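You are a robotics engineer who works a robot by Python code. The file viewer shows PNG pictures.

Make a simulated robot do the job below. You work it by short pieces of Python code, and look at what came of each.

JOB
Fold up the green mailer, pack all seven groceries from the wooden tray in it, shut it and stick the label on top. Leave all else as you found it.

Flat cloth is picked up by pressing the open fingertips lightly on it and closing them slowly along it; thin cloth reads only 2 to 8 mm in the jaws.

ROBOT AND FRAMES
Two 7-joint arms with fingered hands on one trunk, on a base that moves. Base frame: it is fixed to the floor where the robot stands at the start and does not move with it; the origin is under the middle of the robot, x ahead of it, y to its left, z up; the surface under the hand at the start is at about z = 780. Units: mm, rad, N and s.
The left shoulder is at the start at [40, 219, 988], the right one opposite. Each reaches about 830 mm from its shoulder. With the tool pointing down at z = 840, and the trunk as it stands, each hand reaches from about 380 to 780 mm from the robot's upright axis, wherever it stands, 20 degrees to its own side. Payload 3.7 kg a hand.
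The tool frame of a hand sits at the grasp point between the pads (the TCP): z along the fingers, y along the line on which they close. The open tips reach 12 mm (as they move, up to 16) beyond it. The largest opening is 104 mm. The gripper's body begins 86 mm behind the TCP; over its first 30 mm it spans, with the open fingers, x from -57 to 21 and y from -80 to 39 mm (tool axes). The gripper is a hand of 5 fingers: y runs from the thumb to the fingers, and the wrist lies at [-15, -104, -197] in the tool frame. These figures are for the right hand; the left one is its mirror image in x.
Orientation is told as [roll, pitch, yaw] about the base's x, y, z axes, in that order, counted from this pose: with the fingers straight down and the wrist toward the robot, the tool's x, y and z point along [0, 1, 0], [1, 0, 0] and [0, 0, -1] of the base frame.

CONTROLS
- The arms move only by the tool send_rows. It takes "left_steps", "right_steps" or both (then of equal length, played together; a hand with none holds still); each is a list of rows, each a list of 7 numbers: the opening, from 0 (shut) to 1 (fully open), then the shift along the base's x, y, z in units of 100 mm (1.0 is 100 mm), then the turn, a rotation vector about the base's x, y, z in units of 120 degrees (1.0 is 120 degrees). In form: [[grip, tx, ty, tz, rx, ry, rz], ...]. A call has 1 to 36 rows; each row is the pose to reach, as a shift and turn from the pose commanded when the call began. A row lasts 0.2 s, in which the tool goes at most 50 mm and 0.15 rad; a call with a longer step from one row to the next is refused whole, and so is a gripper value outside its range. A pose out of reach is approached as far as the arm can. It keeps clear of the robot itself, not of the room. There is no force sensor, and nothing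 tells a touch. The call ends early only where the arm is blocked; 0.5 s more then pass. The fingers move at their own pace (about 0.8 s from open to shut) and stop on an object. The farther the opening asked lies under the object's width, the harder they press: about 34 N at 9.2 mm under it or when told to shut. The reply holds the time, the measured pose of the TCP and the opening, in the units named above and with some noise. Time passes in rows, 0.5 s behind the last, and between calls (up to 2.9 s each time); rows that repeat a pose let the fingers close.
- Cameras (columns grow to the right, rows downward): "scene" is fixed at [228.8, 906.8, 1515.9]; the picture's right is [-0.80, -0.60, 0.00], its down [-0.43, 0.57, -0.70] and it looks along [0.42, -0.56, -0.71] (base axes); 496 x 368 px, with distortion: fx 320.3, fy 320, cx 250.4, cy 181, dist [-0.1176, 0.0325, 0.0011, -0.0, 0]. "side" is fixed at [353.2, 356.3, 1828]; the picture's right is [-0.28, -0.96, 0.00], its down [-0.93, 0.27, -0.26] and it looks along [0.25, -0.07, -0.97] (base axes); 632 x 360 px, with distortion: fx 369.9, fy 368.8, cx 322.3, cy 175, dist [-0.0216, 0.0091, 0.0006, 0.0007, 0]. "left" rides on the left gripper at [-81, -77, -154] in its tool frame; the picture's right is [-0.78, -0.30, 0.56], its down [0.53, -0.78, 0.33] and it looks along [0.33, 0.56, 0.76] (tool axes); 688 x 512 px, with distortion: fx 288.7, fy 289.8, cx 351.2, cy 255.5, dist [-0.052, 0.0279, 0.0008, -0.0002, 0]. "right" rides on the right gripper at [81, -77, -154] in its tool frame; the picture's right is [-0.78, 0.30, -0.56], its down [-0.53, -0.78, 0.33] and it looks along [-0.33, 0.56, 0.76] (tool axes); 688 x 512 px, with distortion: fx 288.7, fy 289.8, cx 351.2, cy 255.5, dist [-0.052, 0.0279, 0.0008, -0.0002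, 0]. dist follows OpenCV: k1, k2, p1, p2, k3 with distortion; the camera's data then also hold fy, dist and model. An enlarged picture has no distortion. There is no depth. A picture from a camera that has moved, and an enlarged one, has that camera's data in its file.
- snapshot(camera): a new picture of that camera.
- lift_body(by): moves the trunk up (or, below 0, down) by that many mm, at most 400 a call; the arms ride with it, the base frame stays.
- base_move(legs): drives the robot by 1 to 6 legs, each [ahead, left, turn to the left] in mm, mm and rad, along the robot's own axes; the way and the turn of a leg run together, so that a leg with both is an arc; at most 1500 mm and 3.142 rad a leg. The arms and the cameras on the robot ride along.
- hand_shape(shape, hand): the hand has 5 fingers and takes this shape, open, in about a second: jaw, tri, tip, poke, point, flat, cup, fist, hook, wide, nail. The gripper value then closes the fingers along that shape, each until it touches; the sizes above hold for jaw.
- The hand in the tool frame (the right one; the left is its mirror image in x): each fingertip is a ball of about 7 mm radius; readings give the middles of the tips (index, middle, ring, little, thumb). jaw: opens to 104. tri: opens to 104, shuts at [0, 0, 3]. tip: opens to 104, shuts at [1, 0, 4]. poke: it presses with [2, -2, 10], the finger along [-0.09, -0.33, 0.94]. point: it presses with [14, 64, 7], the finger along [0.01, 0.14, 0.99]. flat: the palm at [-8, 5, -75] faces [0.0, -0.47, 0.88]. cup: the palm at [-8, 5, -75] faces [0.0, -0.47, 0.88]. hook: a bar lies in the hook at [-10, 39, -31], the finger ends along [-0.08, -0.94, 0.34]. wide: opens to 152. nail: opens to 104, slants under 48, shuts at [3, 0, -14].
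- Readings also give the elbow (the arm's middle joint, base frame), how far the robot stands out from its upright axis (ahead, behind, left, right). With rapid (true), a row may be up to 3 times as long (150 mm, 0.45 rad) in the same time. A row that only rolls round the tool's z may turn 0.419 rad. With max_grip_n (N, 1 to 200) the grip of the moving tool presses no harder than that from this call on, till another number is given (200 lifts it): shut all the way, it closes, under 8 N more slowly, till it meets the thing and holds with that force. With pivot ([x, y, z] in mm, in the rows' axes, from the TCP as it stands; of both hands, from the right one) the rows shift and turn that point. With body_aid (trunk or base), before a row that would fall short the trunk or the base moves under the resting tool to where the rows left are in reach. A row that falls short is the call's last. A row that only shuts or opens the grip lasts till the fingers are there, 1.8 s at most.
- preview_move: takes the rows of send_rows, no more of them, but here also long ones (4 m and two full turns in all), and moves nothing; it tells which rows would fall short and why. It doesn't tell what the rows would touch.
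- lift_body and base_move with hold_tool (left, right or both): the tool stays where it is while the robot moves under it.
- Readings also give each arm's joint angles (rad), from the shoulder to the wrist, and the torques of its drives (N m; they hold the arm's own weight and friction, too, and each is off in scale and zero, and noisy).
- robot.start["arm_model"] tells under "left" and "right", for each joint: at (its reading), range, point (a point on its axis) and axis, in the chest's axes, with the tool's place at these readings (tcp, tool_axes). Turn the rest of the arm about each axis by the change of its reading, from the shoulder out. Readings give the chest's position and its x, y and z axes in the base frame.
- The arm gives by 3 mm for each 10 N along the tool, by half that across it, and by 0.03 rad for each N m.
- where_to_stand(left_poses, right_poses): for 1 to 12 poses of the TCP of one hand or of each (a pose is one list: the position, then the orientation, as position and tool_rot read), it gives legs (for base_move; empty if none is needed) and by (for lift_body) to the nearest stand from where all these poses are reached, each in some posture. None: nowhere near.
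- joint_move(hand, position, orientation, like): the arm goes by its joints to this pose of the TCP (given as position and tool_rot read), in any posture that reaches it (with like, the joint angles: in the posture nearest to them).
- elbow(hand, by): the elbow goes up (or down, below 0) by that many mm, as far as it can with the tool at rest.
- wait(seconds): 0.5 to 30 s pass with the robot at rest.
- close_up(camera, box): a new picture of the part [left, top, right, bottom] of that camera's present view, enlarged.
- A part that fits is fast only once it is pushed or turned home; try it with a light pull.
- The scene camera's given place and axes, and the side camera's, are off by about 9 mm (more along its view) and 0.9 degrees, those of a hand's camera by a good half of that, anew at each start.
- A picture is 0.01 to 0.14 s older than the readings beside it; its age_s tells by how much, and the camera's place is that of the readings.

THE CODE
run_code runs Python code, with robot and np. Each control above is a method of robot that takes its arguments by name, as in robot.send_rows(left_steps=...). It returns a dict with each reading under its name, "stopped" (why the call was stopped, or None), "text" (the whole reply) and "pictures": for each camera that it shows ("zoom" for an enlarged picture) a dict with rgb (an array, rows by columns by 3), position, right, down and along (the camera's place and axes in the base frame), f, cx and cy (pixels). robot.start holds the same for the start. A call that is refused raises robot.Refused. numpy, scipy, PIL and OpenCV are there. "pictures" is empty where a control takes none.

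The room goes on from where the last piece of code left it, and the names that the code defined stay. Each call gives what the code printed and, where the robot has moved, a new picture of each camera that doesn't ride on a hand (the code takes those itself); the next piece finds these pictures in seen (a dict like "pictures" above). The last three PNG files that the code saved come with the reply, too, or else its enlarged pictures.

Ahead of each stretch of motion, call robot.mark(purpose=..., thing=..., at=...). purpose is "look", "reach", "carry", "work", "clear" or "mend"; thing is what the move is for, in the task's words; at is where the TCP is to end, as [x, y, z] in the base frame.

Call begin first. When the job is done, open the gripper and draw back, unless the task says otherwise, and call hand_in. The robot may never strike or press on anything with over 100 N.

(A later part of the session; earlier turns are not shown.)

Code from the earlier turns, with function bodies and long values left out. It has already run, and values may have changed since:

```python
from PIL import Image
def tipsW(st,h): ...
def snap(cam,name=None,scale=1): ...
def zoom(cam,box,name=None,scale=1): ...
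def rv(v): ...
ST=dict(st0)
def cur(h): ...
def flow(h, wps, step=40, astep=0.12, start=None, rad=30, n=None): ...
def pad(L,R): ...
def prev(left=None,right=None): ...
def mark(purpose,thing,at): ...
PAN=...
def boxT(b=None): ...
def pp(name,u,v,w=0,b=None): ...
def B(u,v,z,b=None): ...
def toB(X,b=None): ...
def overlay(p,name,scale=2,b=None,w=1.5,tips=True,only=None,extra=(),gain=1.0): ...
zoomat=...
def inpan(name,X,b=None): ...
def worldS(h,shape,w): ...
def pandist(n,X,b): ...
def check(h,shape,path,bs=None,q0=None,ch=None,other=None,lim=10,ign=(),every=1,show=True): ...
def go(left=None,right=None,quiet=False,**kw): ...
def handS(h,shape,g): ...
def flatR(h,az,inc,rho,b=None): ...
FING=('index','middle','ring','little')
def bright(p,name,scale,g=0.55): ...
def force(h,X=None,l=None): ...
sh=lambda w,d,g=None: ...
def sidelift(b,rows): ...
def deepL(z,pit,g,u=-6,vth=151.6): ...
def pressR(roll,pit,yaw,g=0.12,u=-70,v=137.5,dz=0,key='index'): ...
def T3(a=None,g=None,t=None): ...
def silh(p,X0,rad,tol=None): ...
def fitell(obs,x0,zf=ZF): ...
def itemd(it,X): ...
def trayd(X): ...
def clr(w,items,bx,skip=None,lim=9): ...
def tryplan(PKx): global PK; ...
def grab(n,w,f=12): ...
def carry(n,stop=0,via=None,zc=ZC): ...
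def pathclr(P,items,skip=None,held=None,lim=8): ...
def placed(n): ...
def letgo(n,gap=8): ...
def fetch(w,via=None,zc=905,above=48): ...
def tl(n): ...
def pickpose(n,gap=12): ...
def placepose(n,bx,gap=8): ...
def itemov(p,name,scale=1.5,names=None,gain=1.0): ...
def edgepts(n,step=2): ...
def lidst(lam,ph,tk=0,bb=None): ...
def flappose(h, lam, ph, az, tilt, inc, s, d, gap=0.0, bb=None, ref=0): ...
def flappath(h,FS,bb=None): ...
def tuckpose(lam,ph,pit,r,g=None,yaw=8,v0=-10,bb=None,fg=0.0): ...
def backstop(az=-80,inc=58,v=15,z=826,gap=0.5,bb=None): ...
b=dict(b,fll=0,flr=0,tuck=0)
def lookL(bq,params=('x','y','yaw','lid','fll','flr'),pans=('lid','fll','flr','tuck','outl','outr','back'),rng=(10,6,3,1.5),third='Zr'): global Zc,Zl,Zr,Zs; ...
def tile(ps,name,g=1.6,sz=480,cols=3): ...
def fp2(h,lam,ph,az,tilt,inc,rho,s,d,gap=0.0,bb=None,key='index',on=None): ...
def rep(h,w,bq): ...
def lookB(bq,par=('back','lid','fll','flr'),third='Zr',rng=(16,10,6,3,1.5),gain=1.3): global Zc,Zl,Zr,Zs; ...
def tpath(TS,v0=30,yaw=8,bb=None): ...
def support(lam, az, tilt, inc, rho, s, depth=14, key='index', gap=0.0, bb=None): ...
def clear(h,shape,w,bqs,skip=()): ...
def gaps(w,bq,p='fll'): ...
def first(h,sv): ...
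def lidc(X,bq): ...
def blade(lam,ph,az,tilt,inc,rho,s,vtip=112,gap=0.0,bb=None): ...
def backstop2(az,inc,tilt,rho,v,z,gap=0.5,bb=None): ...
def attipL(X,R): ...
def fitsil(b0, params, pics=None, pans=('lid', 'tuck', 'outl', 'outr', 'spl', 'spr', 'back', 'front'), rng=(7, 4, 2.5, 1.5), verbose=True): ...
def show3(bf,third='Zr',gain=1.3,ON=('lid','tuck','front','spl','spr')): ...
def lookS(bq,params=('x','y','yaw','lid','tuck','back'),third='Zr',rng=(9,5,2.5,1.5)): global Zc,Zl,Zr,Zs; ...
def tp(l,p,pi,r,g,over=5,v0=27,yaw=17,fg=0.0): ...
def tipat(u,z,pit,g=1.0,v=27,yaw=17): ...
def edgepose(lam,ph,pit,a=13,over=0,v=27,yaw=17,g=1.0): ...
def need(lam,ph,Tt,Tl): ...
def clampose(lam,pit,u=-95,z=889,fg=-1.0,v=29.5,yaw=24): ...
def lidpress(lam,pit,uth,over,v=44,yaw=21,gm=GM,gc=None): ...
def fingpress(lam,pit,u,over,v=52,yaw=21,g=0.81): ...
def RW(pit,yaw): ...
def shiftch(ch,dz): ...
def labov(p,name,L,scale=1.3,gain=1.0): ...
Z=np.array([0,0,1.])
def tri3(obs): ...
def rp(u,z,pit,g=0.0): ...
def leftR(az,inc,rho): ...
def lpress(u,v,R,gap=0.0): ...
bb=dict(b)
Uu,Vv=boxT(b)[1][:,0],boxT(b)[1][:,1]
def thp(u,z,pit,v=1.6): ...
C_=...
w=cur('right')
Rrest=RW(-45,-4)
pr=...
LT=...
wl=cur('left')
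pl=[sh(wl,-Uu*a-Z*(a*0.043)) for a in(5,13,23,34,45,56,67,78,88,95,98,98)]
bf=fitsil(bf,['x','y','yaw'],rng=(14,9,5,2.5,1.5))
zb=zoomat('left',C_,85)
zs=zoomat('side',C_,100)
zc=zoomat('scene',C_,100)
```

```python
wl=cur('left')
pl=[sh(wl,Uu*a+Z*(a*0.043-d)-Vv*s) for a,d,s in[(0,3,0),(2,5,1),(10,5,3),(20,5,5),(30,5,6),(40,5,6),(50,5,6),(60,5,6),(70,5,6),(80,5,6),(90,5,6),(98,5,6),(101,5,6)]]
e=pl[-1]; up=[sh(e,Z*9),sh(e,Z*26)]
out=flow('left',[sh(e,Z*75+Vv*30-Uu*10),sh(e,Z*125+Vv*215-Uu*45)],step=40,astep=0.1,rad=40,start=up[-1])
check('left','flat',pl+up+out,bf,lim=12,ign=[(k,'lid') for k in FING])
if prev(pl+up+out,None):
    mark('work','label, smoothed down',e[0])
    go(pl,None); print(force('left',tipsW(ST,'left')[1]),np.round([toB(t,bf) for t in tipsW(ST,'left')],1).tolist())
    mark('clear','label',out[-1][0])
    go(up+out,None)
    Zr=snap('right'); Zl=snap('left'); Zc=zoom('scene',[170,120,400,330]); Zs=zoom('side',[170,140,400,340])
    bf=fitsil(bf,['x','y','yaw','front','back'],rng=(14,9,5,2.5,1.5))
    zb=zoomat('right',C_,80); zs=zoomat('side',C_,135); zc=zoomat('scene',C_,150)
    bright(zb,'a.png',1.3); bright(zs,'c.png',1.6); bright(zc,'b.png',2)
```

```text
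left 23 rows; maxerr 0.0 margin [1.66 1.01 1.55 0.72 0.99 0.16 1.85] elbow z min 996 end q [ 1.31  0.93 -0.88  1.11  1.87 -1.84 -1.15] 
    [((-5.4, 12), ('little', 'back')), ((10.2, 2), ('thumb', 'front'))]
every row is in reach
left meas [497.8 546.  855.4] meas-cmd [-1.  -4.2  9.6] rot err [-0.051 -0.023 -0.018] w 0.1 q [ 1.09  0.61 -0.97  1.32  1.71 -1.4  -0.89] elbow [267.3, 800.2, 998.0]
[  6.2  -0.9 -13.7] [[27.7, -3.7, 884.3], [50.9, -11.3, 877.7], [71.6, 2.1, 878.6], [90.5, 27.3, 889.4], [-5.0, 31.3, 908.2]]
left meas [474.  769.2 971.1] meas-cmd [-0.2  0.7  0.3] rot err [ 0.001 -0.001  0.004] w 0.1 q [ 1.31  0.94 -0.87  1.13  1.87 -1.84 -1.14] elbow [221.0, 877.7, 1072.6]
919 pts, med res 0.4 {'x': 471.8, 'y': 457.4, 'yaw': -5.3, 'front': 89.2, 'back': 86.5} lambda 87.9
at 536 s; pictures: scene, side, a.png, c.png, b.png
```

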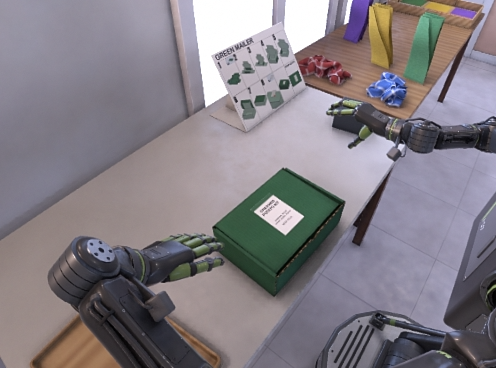

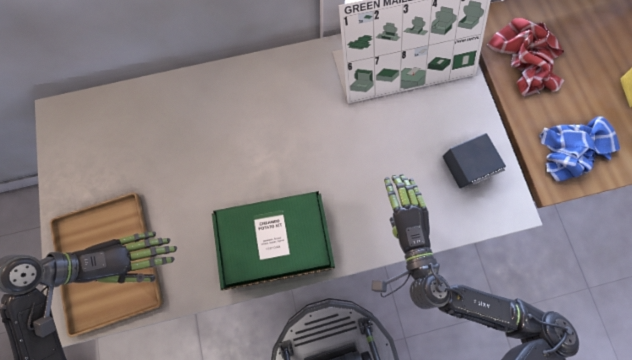

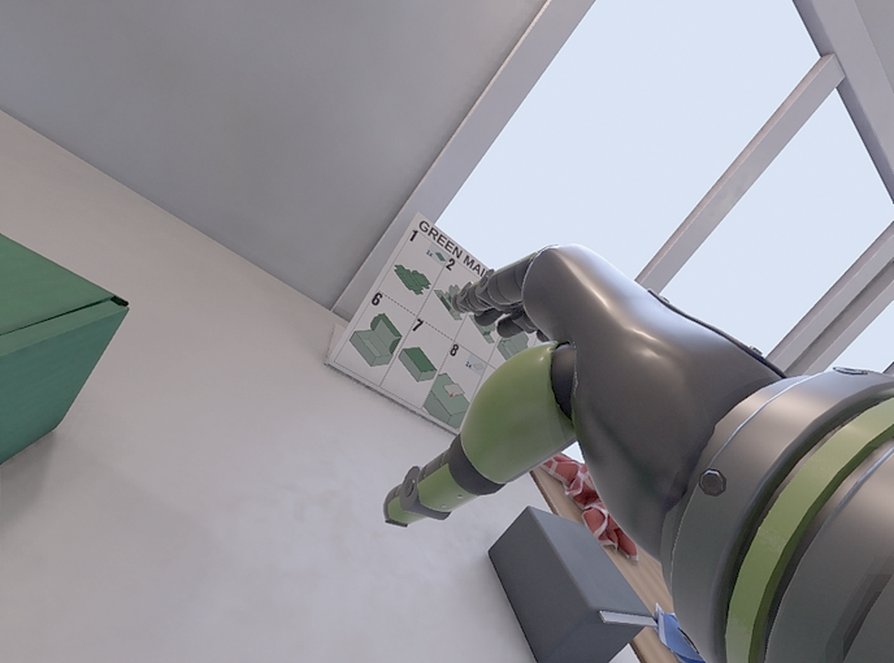

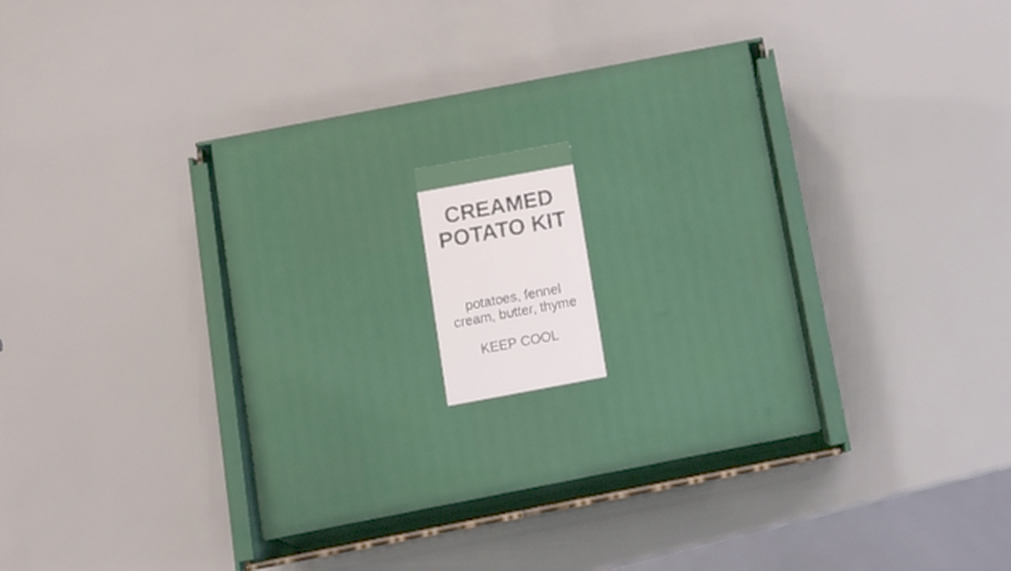

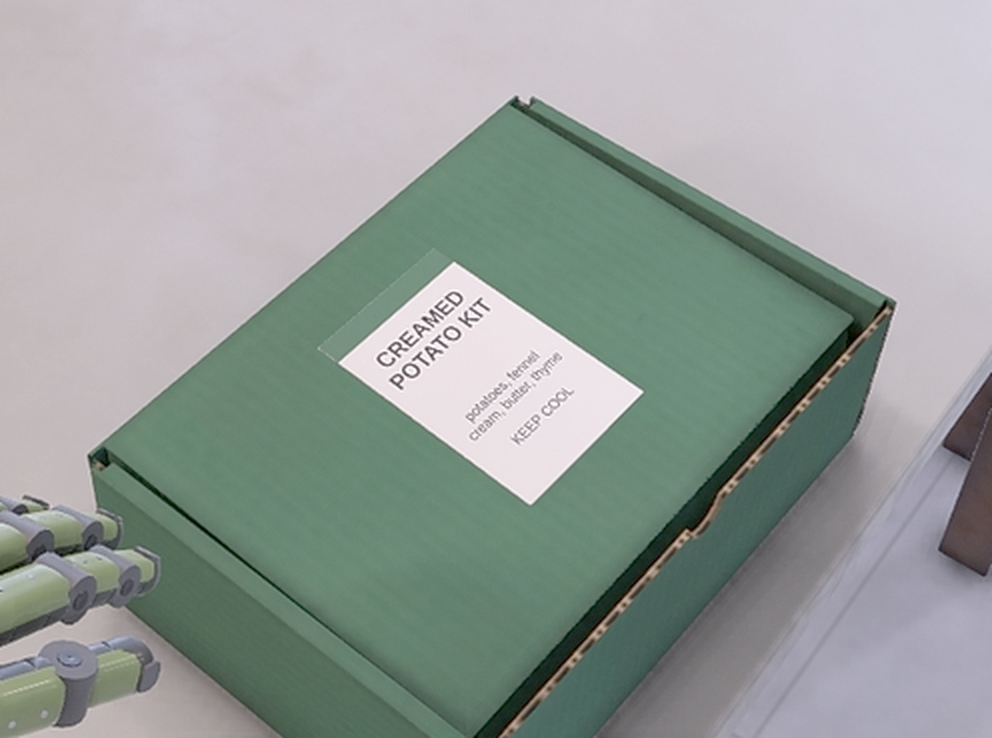

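```python
def lam_fixed(bq,lam=92.6): return dict(bq,lid=lam+90-bq['back'])
bq=lam_fixed(dict(bf,back=86.0))
for i in range(2):
    bq=lam_fixed(fitsil(bq,['x','y','yaw','front','back'],rng=(4,2.5,1.5)))
# label corners and lid front corner from the two fixed cameras
cs=[tri3([(zs,p,1.6),(zc,q,2)]) for p,q in[((414,169),(319,349)),((570,142),(433,248)),((607,376),(643,392)),((447,405),(531,504))]]
print([ (np.round(toB(c[0],bq),1).tolist(),c[1]) for c in cs],[np.round(inpan('lid',c[0],bq)-[285,0,0],1).tolist() for c in cs])
print('lid front right',np.round(toB(tri3([(zs,(820,431),1.6),(zc,(852,318),2)])[0],bq),1),'model',np.round(toB(pp('lid',380,-132.7,-1.5,bq),bq),1))
overlay(zs,'a.png',1.6,b=bq,only=['lid','front','spl','spr'],tips=False,gain=1.5); overlay(zc,'b.png',2,b=bq,only=['lid','front','spl','spr'],tips=False,gain=1.5)
```

```text
901 pts, med res 0.41 {'x': 472.0, 'y': 457.3, 'yaw': -5.3, 'front': 89.0, 'back': 86.7} lambda 93.3
901 pts, med res 0.42 {'x': 472.0, 'y': 457.3, 'yaw': -5.3, 'front': 89.0, 'back': 86.8} lambda 92.6
[([69.9, 37.6, 874.2], [0.3, 0.3]), ([69.5, -38.6, 874.4], [0.6, 0.6]), ([-44.2, -37.9, 868.6], [0.0, 0.0]), ([-43.8, 38.5, 870.1], [0.3, 0.3])] [[-62.9, 37.6, -1.3], [-62.6, -38.6, -1.5], [51.3, -37.9, -0.8], [50.8, 38.5, -2.4]]
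lid front right [ -87.6 -132.6  865.8] model [ -87.9 -132.7  867.2]
at 536 s; pictures: a.png, b.png
```

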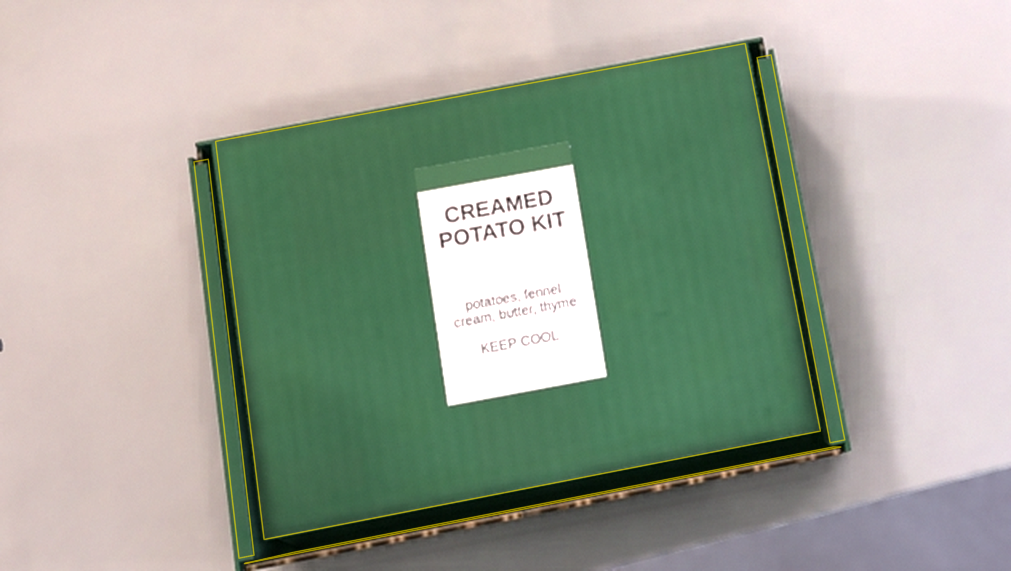

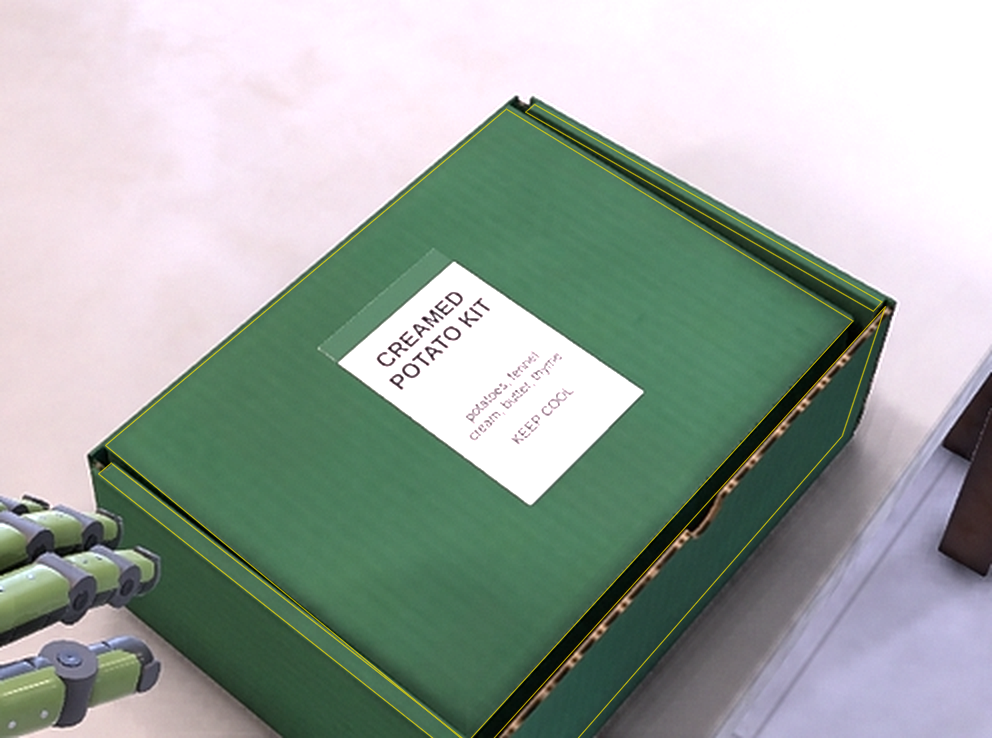

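```python
b.update(bq); BOX=b; bb=dict(b); Uu,Vv=boxT(b)[1][:,0],boxT(b)[1][:,1]
def backpose(az,inc,tilt,rho,v,z,gap):
    R=flatR('left',az,inc,rho,bb)@rv([np.radians(tilt),0,0]); Sg=handS('left','flat',1.0); A=np.vstack([Sg[k] for k in FING])
    for k in np.arange(70,-10,-0.25):
        P=B(100+k,v,z,bb)-R@Sg['middle'][-1,:3]
        if (pandist('back',P+A[:,:3]@R.T,bb)-A[:,3]).min()<=gap: break
    return (P,R,1.0)
wB=backpose(-89,50,8,-8,15,838,1.5); S=worldS('left','flat',wB); print({k:np.round(toB(S[k][-1,:3],bb)).tolist() for k in list(FING)+['thumb']})
R3=flatR('left',-86,48,-30,bb)@rv([np.radians(5),0,0])
pl=flow('left',[attipL(B(112,85,935,bb),R3),sh(wB,Uu*7+Vv*6+Z*36),wB],step=36,astep=0.13,rad=20)
wF=tipat(-107.5,830,-40,1.0,v=18,yaw=23)
pr=flow('right',[tipat(-55,925,-40,1.0,v=-90,yaw=12),tipat(-122,900,-40,1.0,v=10,yaw=22),sh(wF,-Uu*14+Z*6),wF],step=40,astep=0.12,rad=24)
pl,pr=pad(pl,pr); print(len(pl))
sq=[(4,1.5),(9,3),(14,5),(18,7),(18,7)]
pl2=[sh(wB,-Uu*a) for a,c in sq]; pr2=[sh(wF,Uu*c) for a,c in sq]
check('left','flat',pl,bb,lim=8,other=worldS('right','jaw',wF)); check('right','jaw',pr,bb,lim=12)
prev(pl+pl2,pr+pr2)
```

```text
{'index': [113.0, 3.0, 861.0], 'middle': [116.0, 15.0, 838.0], 'ring': [119.0, 38.0, 831.0], 'little': [116.0, 71.0, 836.0], 'thumb': [99.0, 12.0, 914.0]}
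12
left 12 rows; maxerr 0.0 margin [1.55 0.68 1.46 0.55 1.   0.17 1.94] elbow z min 1048 end q [ 1.33  0.29 -1.1   0.61  1.81 -1.74  0.03] 
    [((1.4, 11), ('index', 'back')), ((2.9, 11), ('index', 'lid')), ((5.3, 11), ('little', 'back')), ((6.0, 11), ('middle', 'back')), ((6.7, 11), ('little', 'lid')), ((7.5, 11), ('middle', 'lid'))]
right 12 rows; maxerr 0.0 margin [1.53 0.54 1.27 0.06 2.3  0.42 1.83] elbow z min 848 end q [ 0.56  0.19 -1.29  2.09 -0.56 -1.36  1.07] 
    [((0.8, 11), ('thumb', 'front'))]
every row is in reach
at 538 s; pictures: scene, side
```

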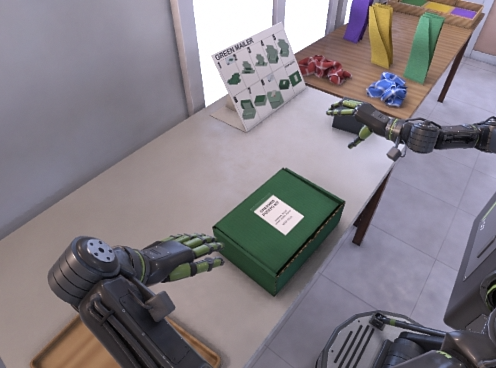

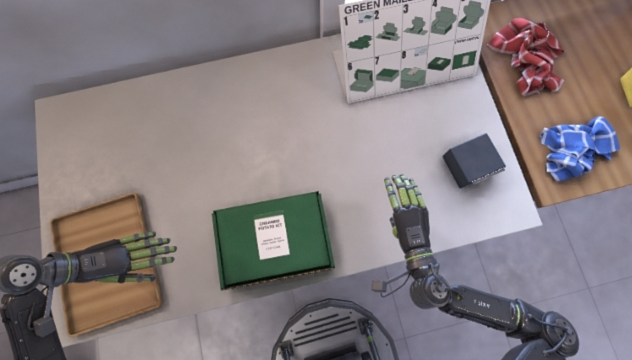

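```python
mark('mend','back wall of the mailer, pushed upright',wF[0])
go(pl+pl2,pr+pr2)
print(force('left',tipsW(ST,'left')[0]),force('right',tipsW(ST,'right')[4]))
def lookF(bq):
    global Zr,Zl,Zc,Zs,zs,zc
    Zr=snap('right'); Zl=snap('left'); Zc=zoom('scene',[170,120,400,330]); Zs=zoom('side',[170,140,400,340])
    for rg in((7,4,2.5,1.5),(2.5,1.5)): bq=lam_fixed(fitsil(lam_fixed(bq),['x','y','yaw','front','back'],rng=rg))
    zs=zoomat('side',C_,140); zc=zoomat('scene',C_,170)
    bright(zs,'a.png',1.6); bright(zc,'b.png',2); return bq
bf=lookF(dict(bb,back=89.5,front=90))
```

```text
left meas [496.5 516.  893.9] meas-cmd [1.8 0.3 0.6] rot err [ 0.001 -0.007  0.008] w 0.1 q [ 1.29  0.38 -1.1   0.82  1.83 -1.7   0.14] elbow [316.5, 728.3, 1037.2]
right meas [414.7 499.7 868. ] meas-cmd [-0.8  1.8 -1.5] rot err [-0.002  0.007 -0.002] w 96.5 q [ 0.56  0.19 -1.28  2.08 -0.55 -1.35  1.07] elbow [193.5, 148.5, 850.8]
[-4.3  0.6  0.8] [ 3.9 -1.2  0.1]
752 pts, med res 0.48 {'x': 473.0, 'y': 458.0, 'yaw': -5.6, 'front': 88.9, 'back': 91.7} lambda 94.8
748 pts, med res 0.48 {'x': 473.0, 'y': 458.0, 'yaw': -5.6, 'front': 88.9, 'back': 91.7} lambda 92.6
at 544 s; pictures: scene, side, a.png, b.png
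```

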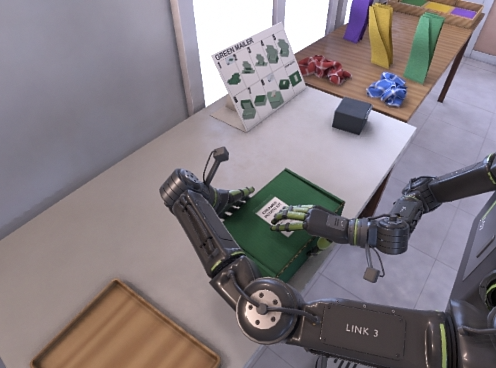

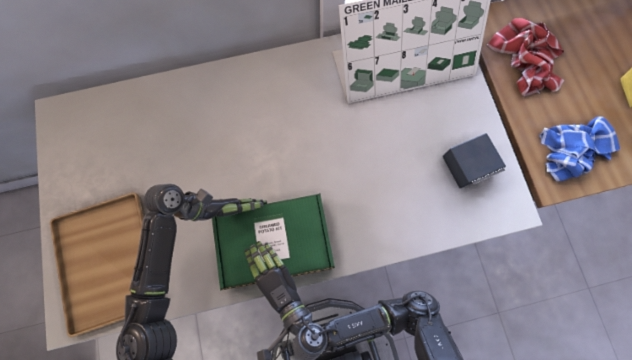

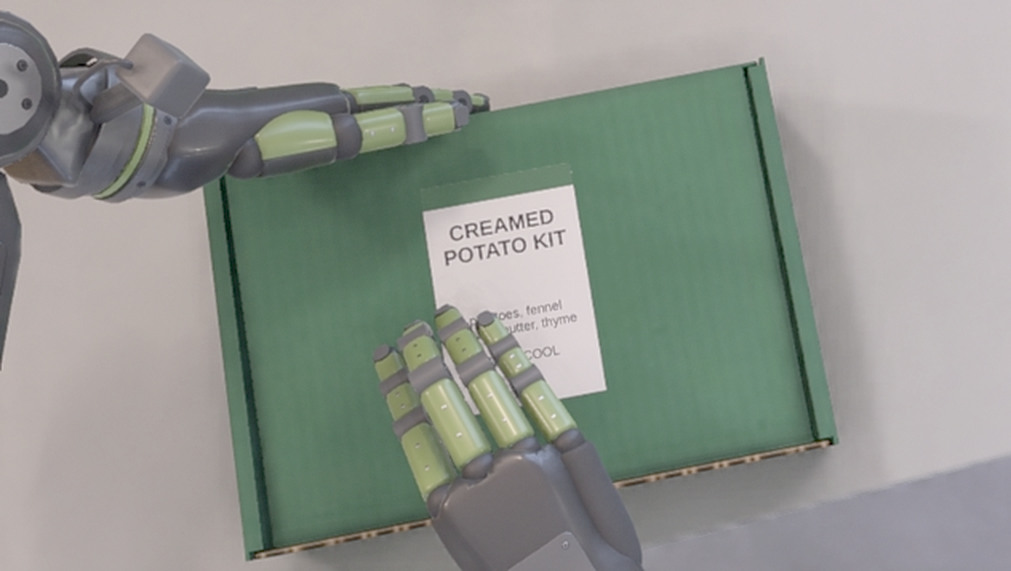

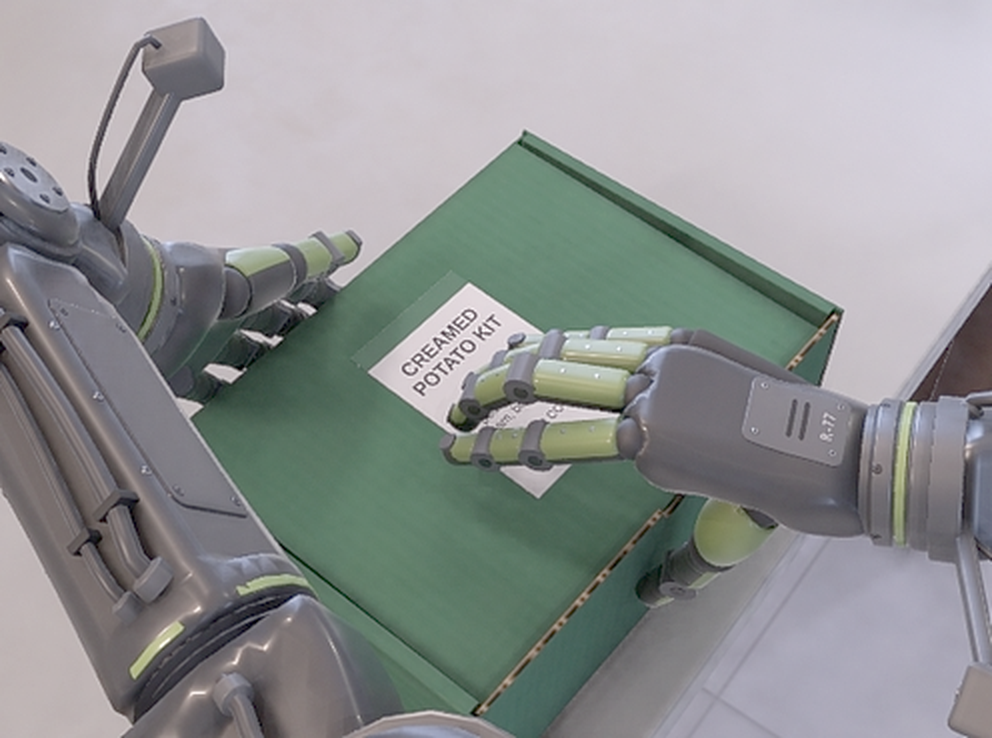

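```python
wl,wr=cur('left'),cur('right')
pl=[sh(wl,Uu*7),sh(wl,Uu*16+Z*4)]; pl+=flow('left',[sh(pl[-1],Z*70+Vv*15),sh(pl[-1],Z*140+Vv*170-Uu*70)],step=42,astep=0.1,rad=40,start=pl[-1])
pr=[sh(wr,-Uu*5),sh(wr,-Uu*14+Z*5)]; pr+=flow('right',[sh(pr[-1],Z*75),(np.array([490,330,1070.]),wr[1],1.0)],step=42,astep=0.1,rad=40,start=pr[-1])
check('left','flat',pl[1:],bf,lim=6); check('right','jaw',pr[1:],bf,lim=6)
if prev(pl,pr):
    mark('clear','mailer',pr[-1][0])
    go(pl,pr)
    bf=lookF(bf); Zf=snap('scene'); bright(Zf,'c.png',2)
```

```text
left 8 rows; maxerr 0.0 margin [1.38 0.7  1.31 0.61 0.77 0.   2.85] elbow z min 1049 end q [ 1.59  0.74 -1.26  0.86  2.09 -2.01  0.05] 
    []
right 10 rows; maxerr 0.0 margin [1.7  0.52 1.27 0.16 2.29 0.44 1.95] elbow z min 847 end q [ 0.89  0.48 -0.61  2.31  0.32 -1.46  0.68] 
    []
every row is in reach
left meas [ 456.2  689.  1036.6] meas-cmd [-0.5 -1.  -0.7] rot err [ 0.002 -0.003 -0.002] w 0.1 q [ 1.58  0.74 -1.25  0.89  2.09 -2.    0.07] elbow [275.1, 829.9, 1120.4]
right meas [ 489.3  330.1 1071.8] meas-cmd [-0.7  0.1  1.8] rot err [-0.004 -0.001 -0.003] w 100.7 q [ 0.89  0.5  -0.61  2.31  0.33 -1.45  0.69] elbow [252.9, 52.3, 946.7]
991 pts, med res 0.46 {'x': 470.6, 'y': 459.1, 'yaw': -5.4, 'front': 89.3, 'back': 91.5} lambda 92.3
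987 pts, med res 0.45 {'x': 470.6, 'y': 459.1, 'yaw': -5.4, 'front': 89.3, 'back': 91.5} lambda 92.6
at 550 s; pictures: scene, side, a.png, b.png, c.png
```

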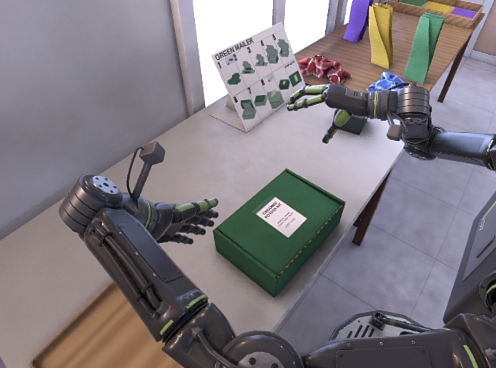

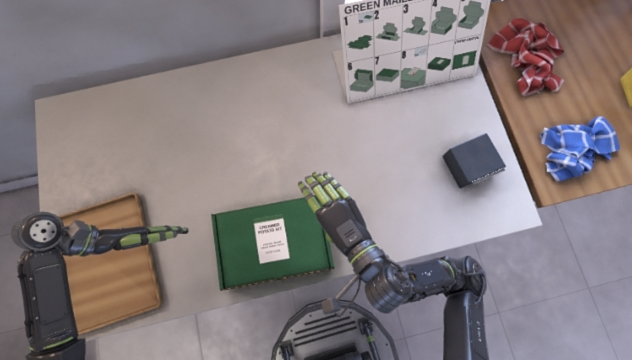

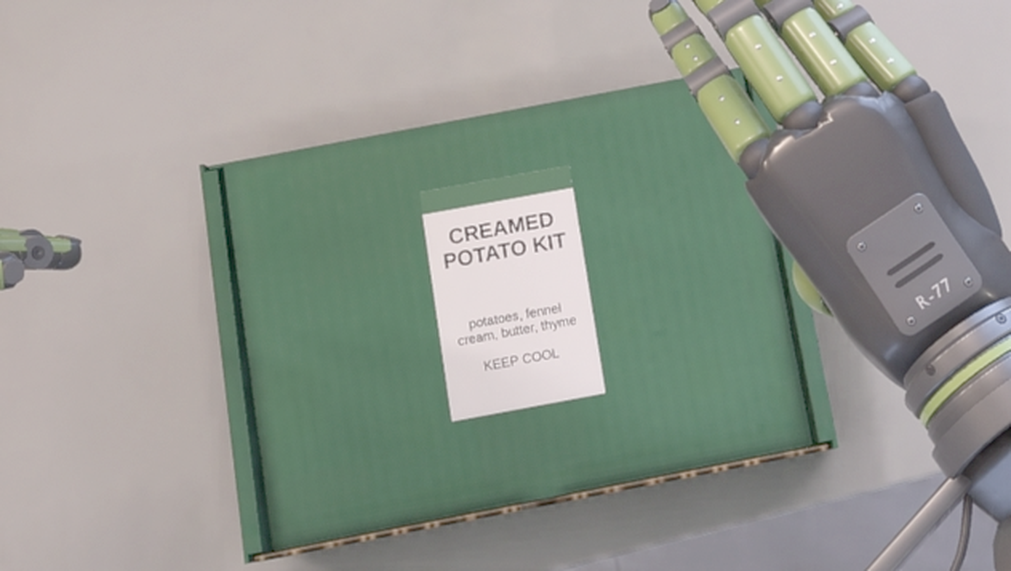

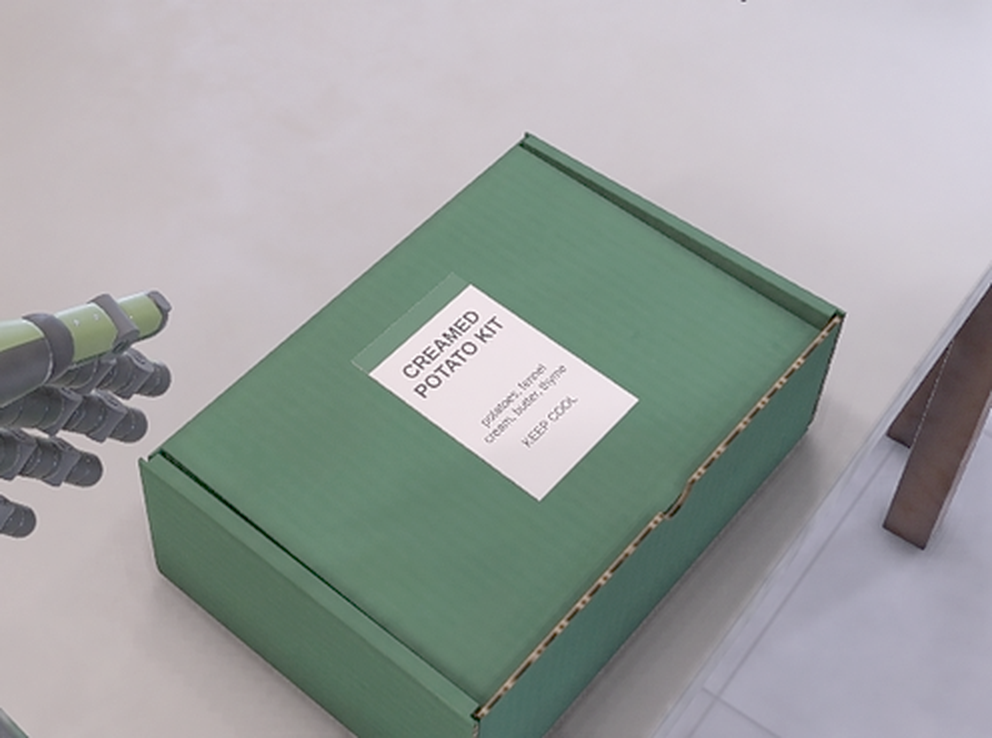

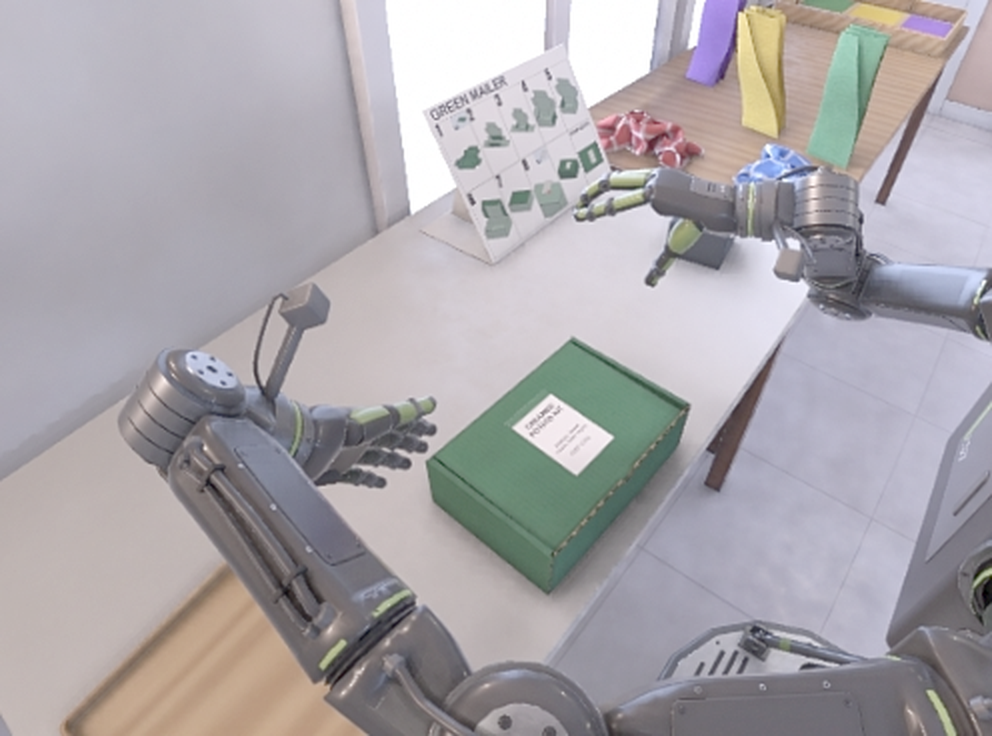

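```python
p0=robot.start['pictures']; n1=snap('side'); n2=snap('scene')
a=np.vstack([p0['side']['rgb'],n1['rgb']]); Image.fromarray(a).resize((int(a.shape[1]*1.6),int(a.shape[0]*1.6)),Image.LANCZOS).save('a.png')
z1=zoomat('right',B(0,0,870,bf),150); z2=zoomat('left',B(0,0,870,bf),150)
bright(z1,'b.png',1.3); bright(z2,'c.png',1.3)
for h,s in(('left','flat'),('right','jaw')):
    S=worldS(h,s,cur(h)); print(h,'clearance to the box',round(float(min((pandist(n,v[:,:3],bf)-v[:,3]).min() for v in S.values() for n in('lid','outl','outr','spl','spr','front','back')))))
print(np.round([pp('floor',u,v,0,bf) for u,v in PAN['floor'][3]]))
```

```text
left clearance to the box 107
right clearance to the box 147
[[361. 326. 781.]
 [554. 308. 781.]
 [580. 593. 781.]
 [388. 611. 781.]]
at 550 s; pictures: a.png, b.png, c.png
```

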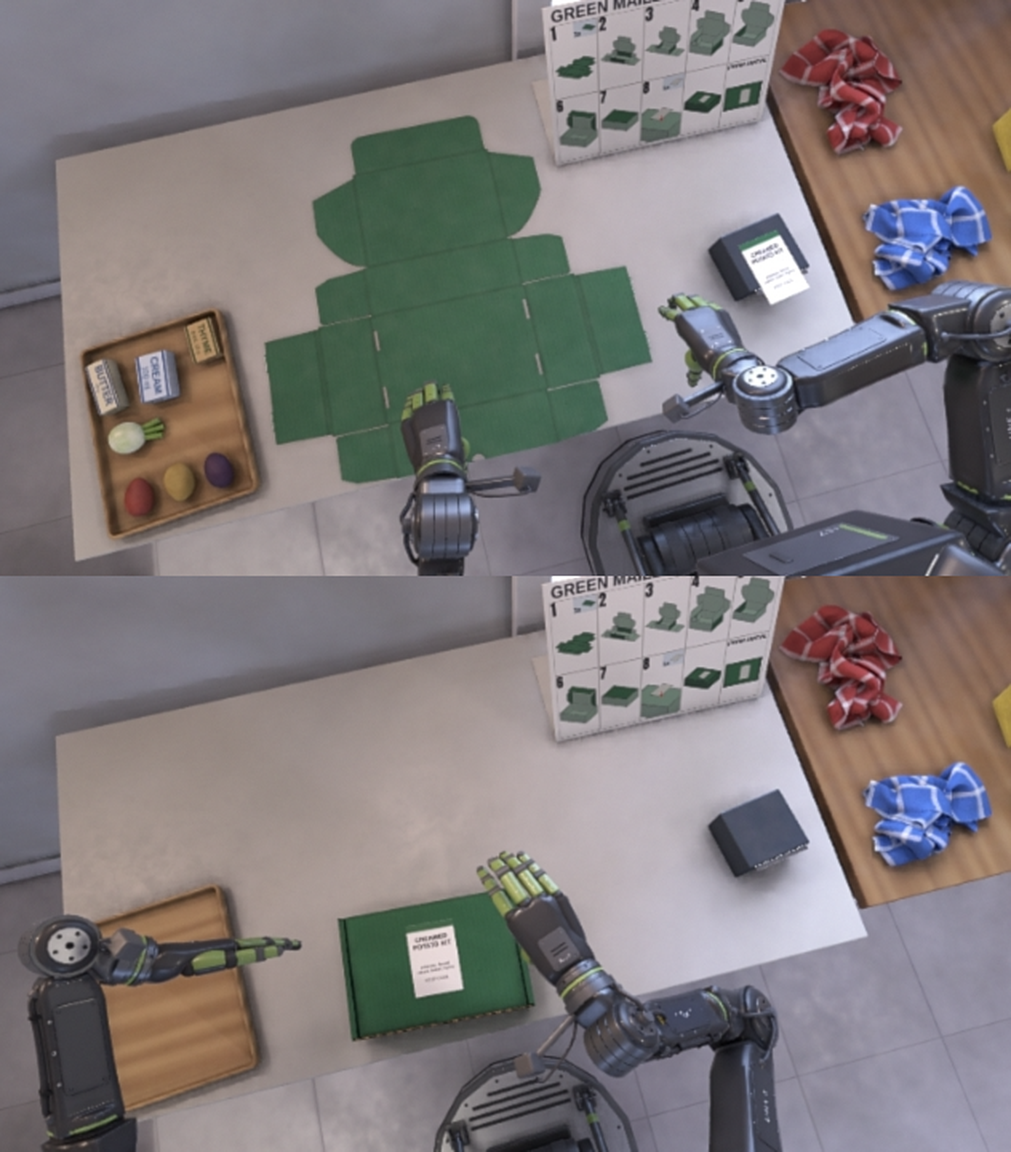

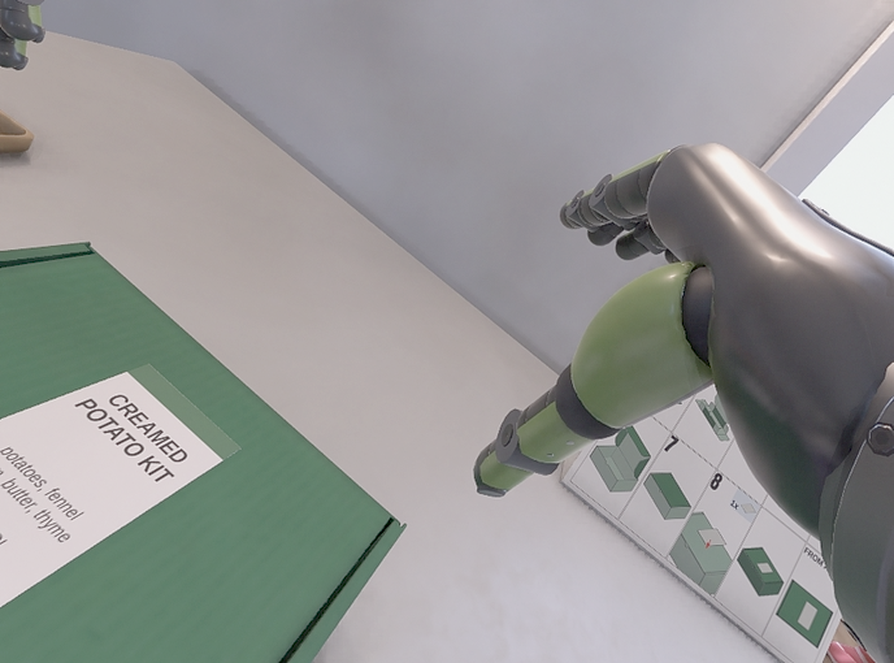

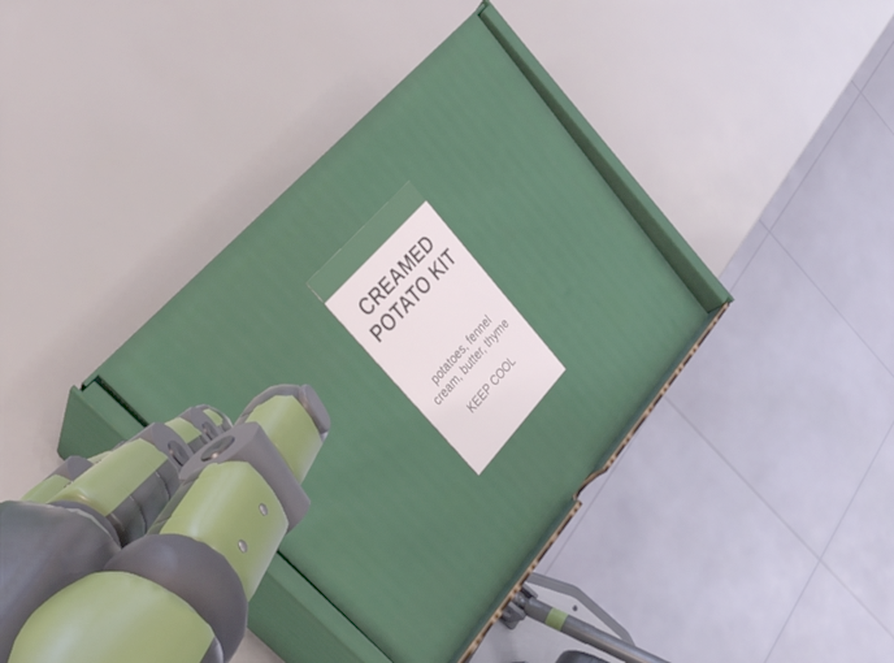

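Request:
hand_in()

```text
Handed in.
```

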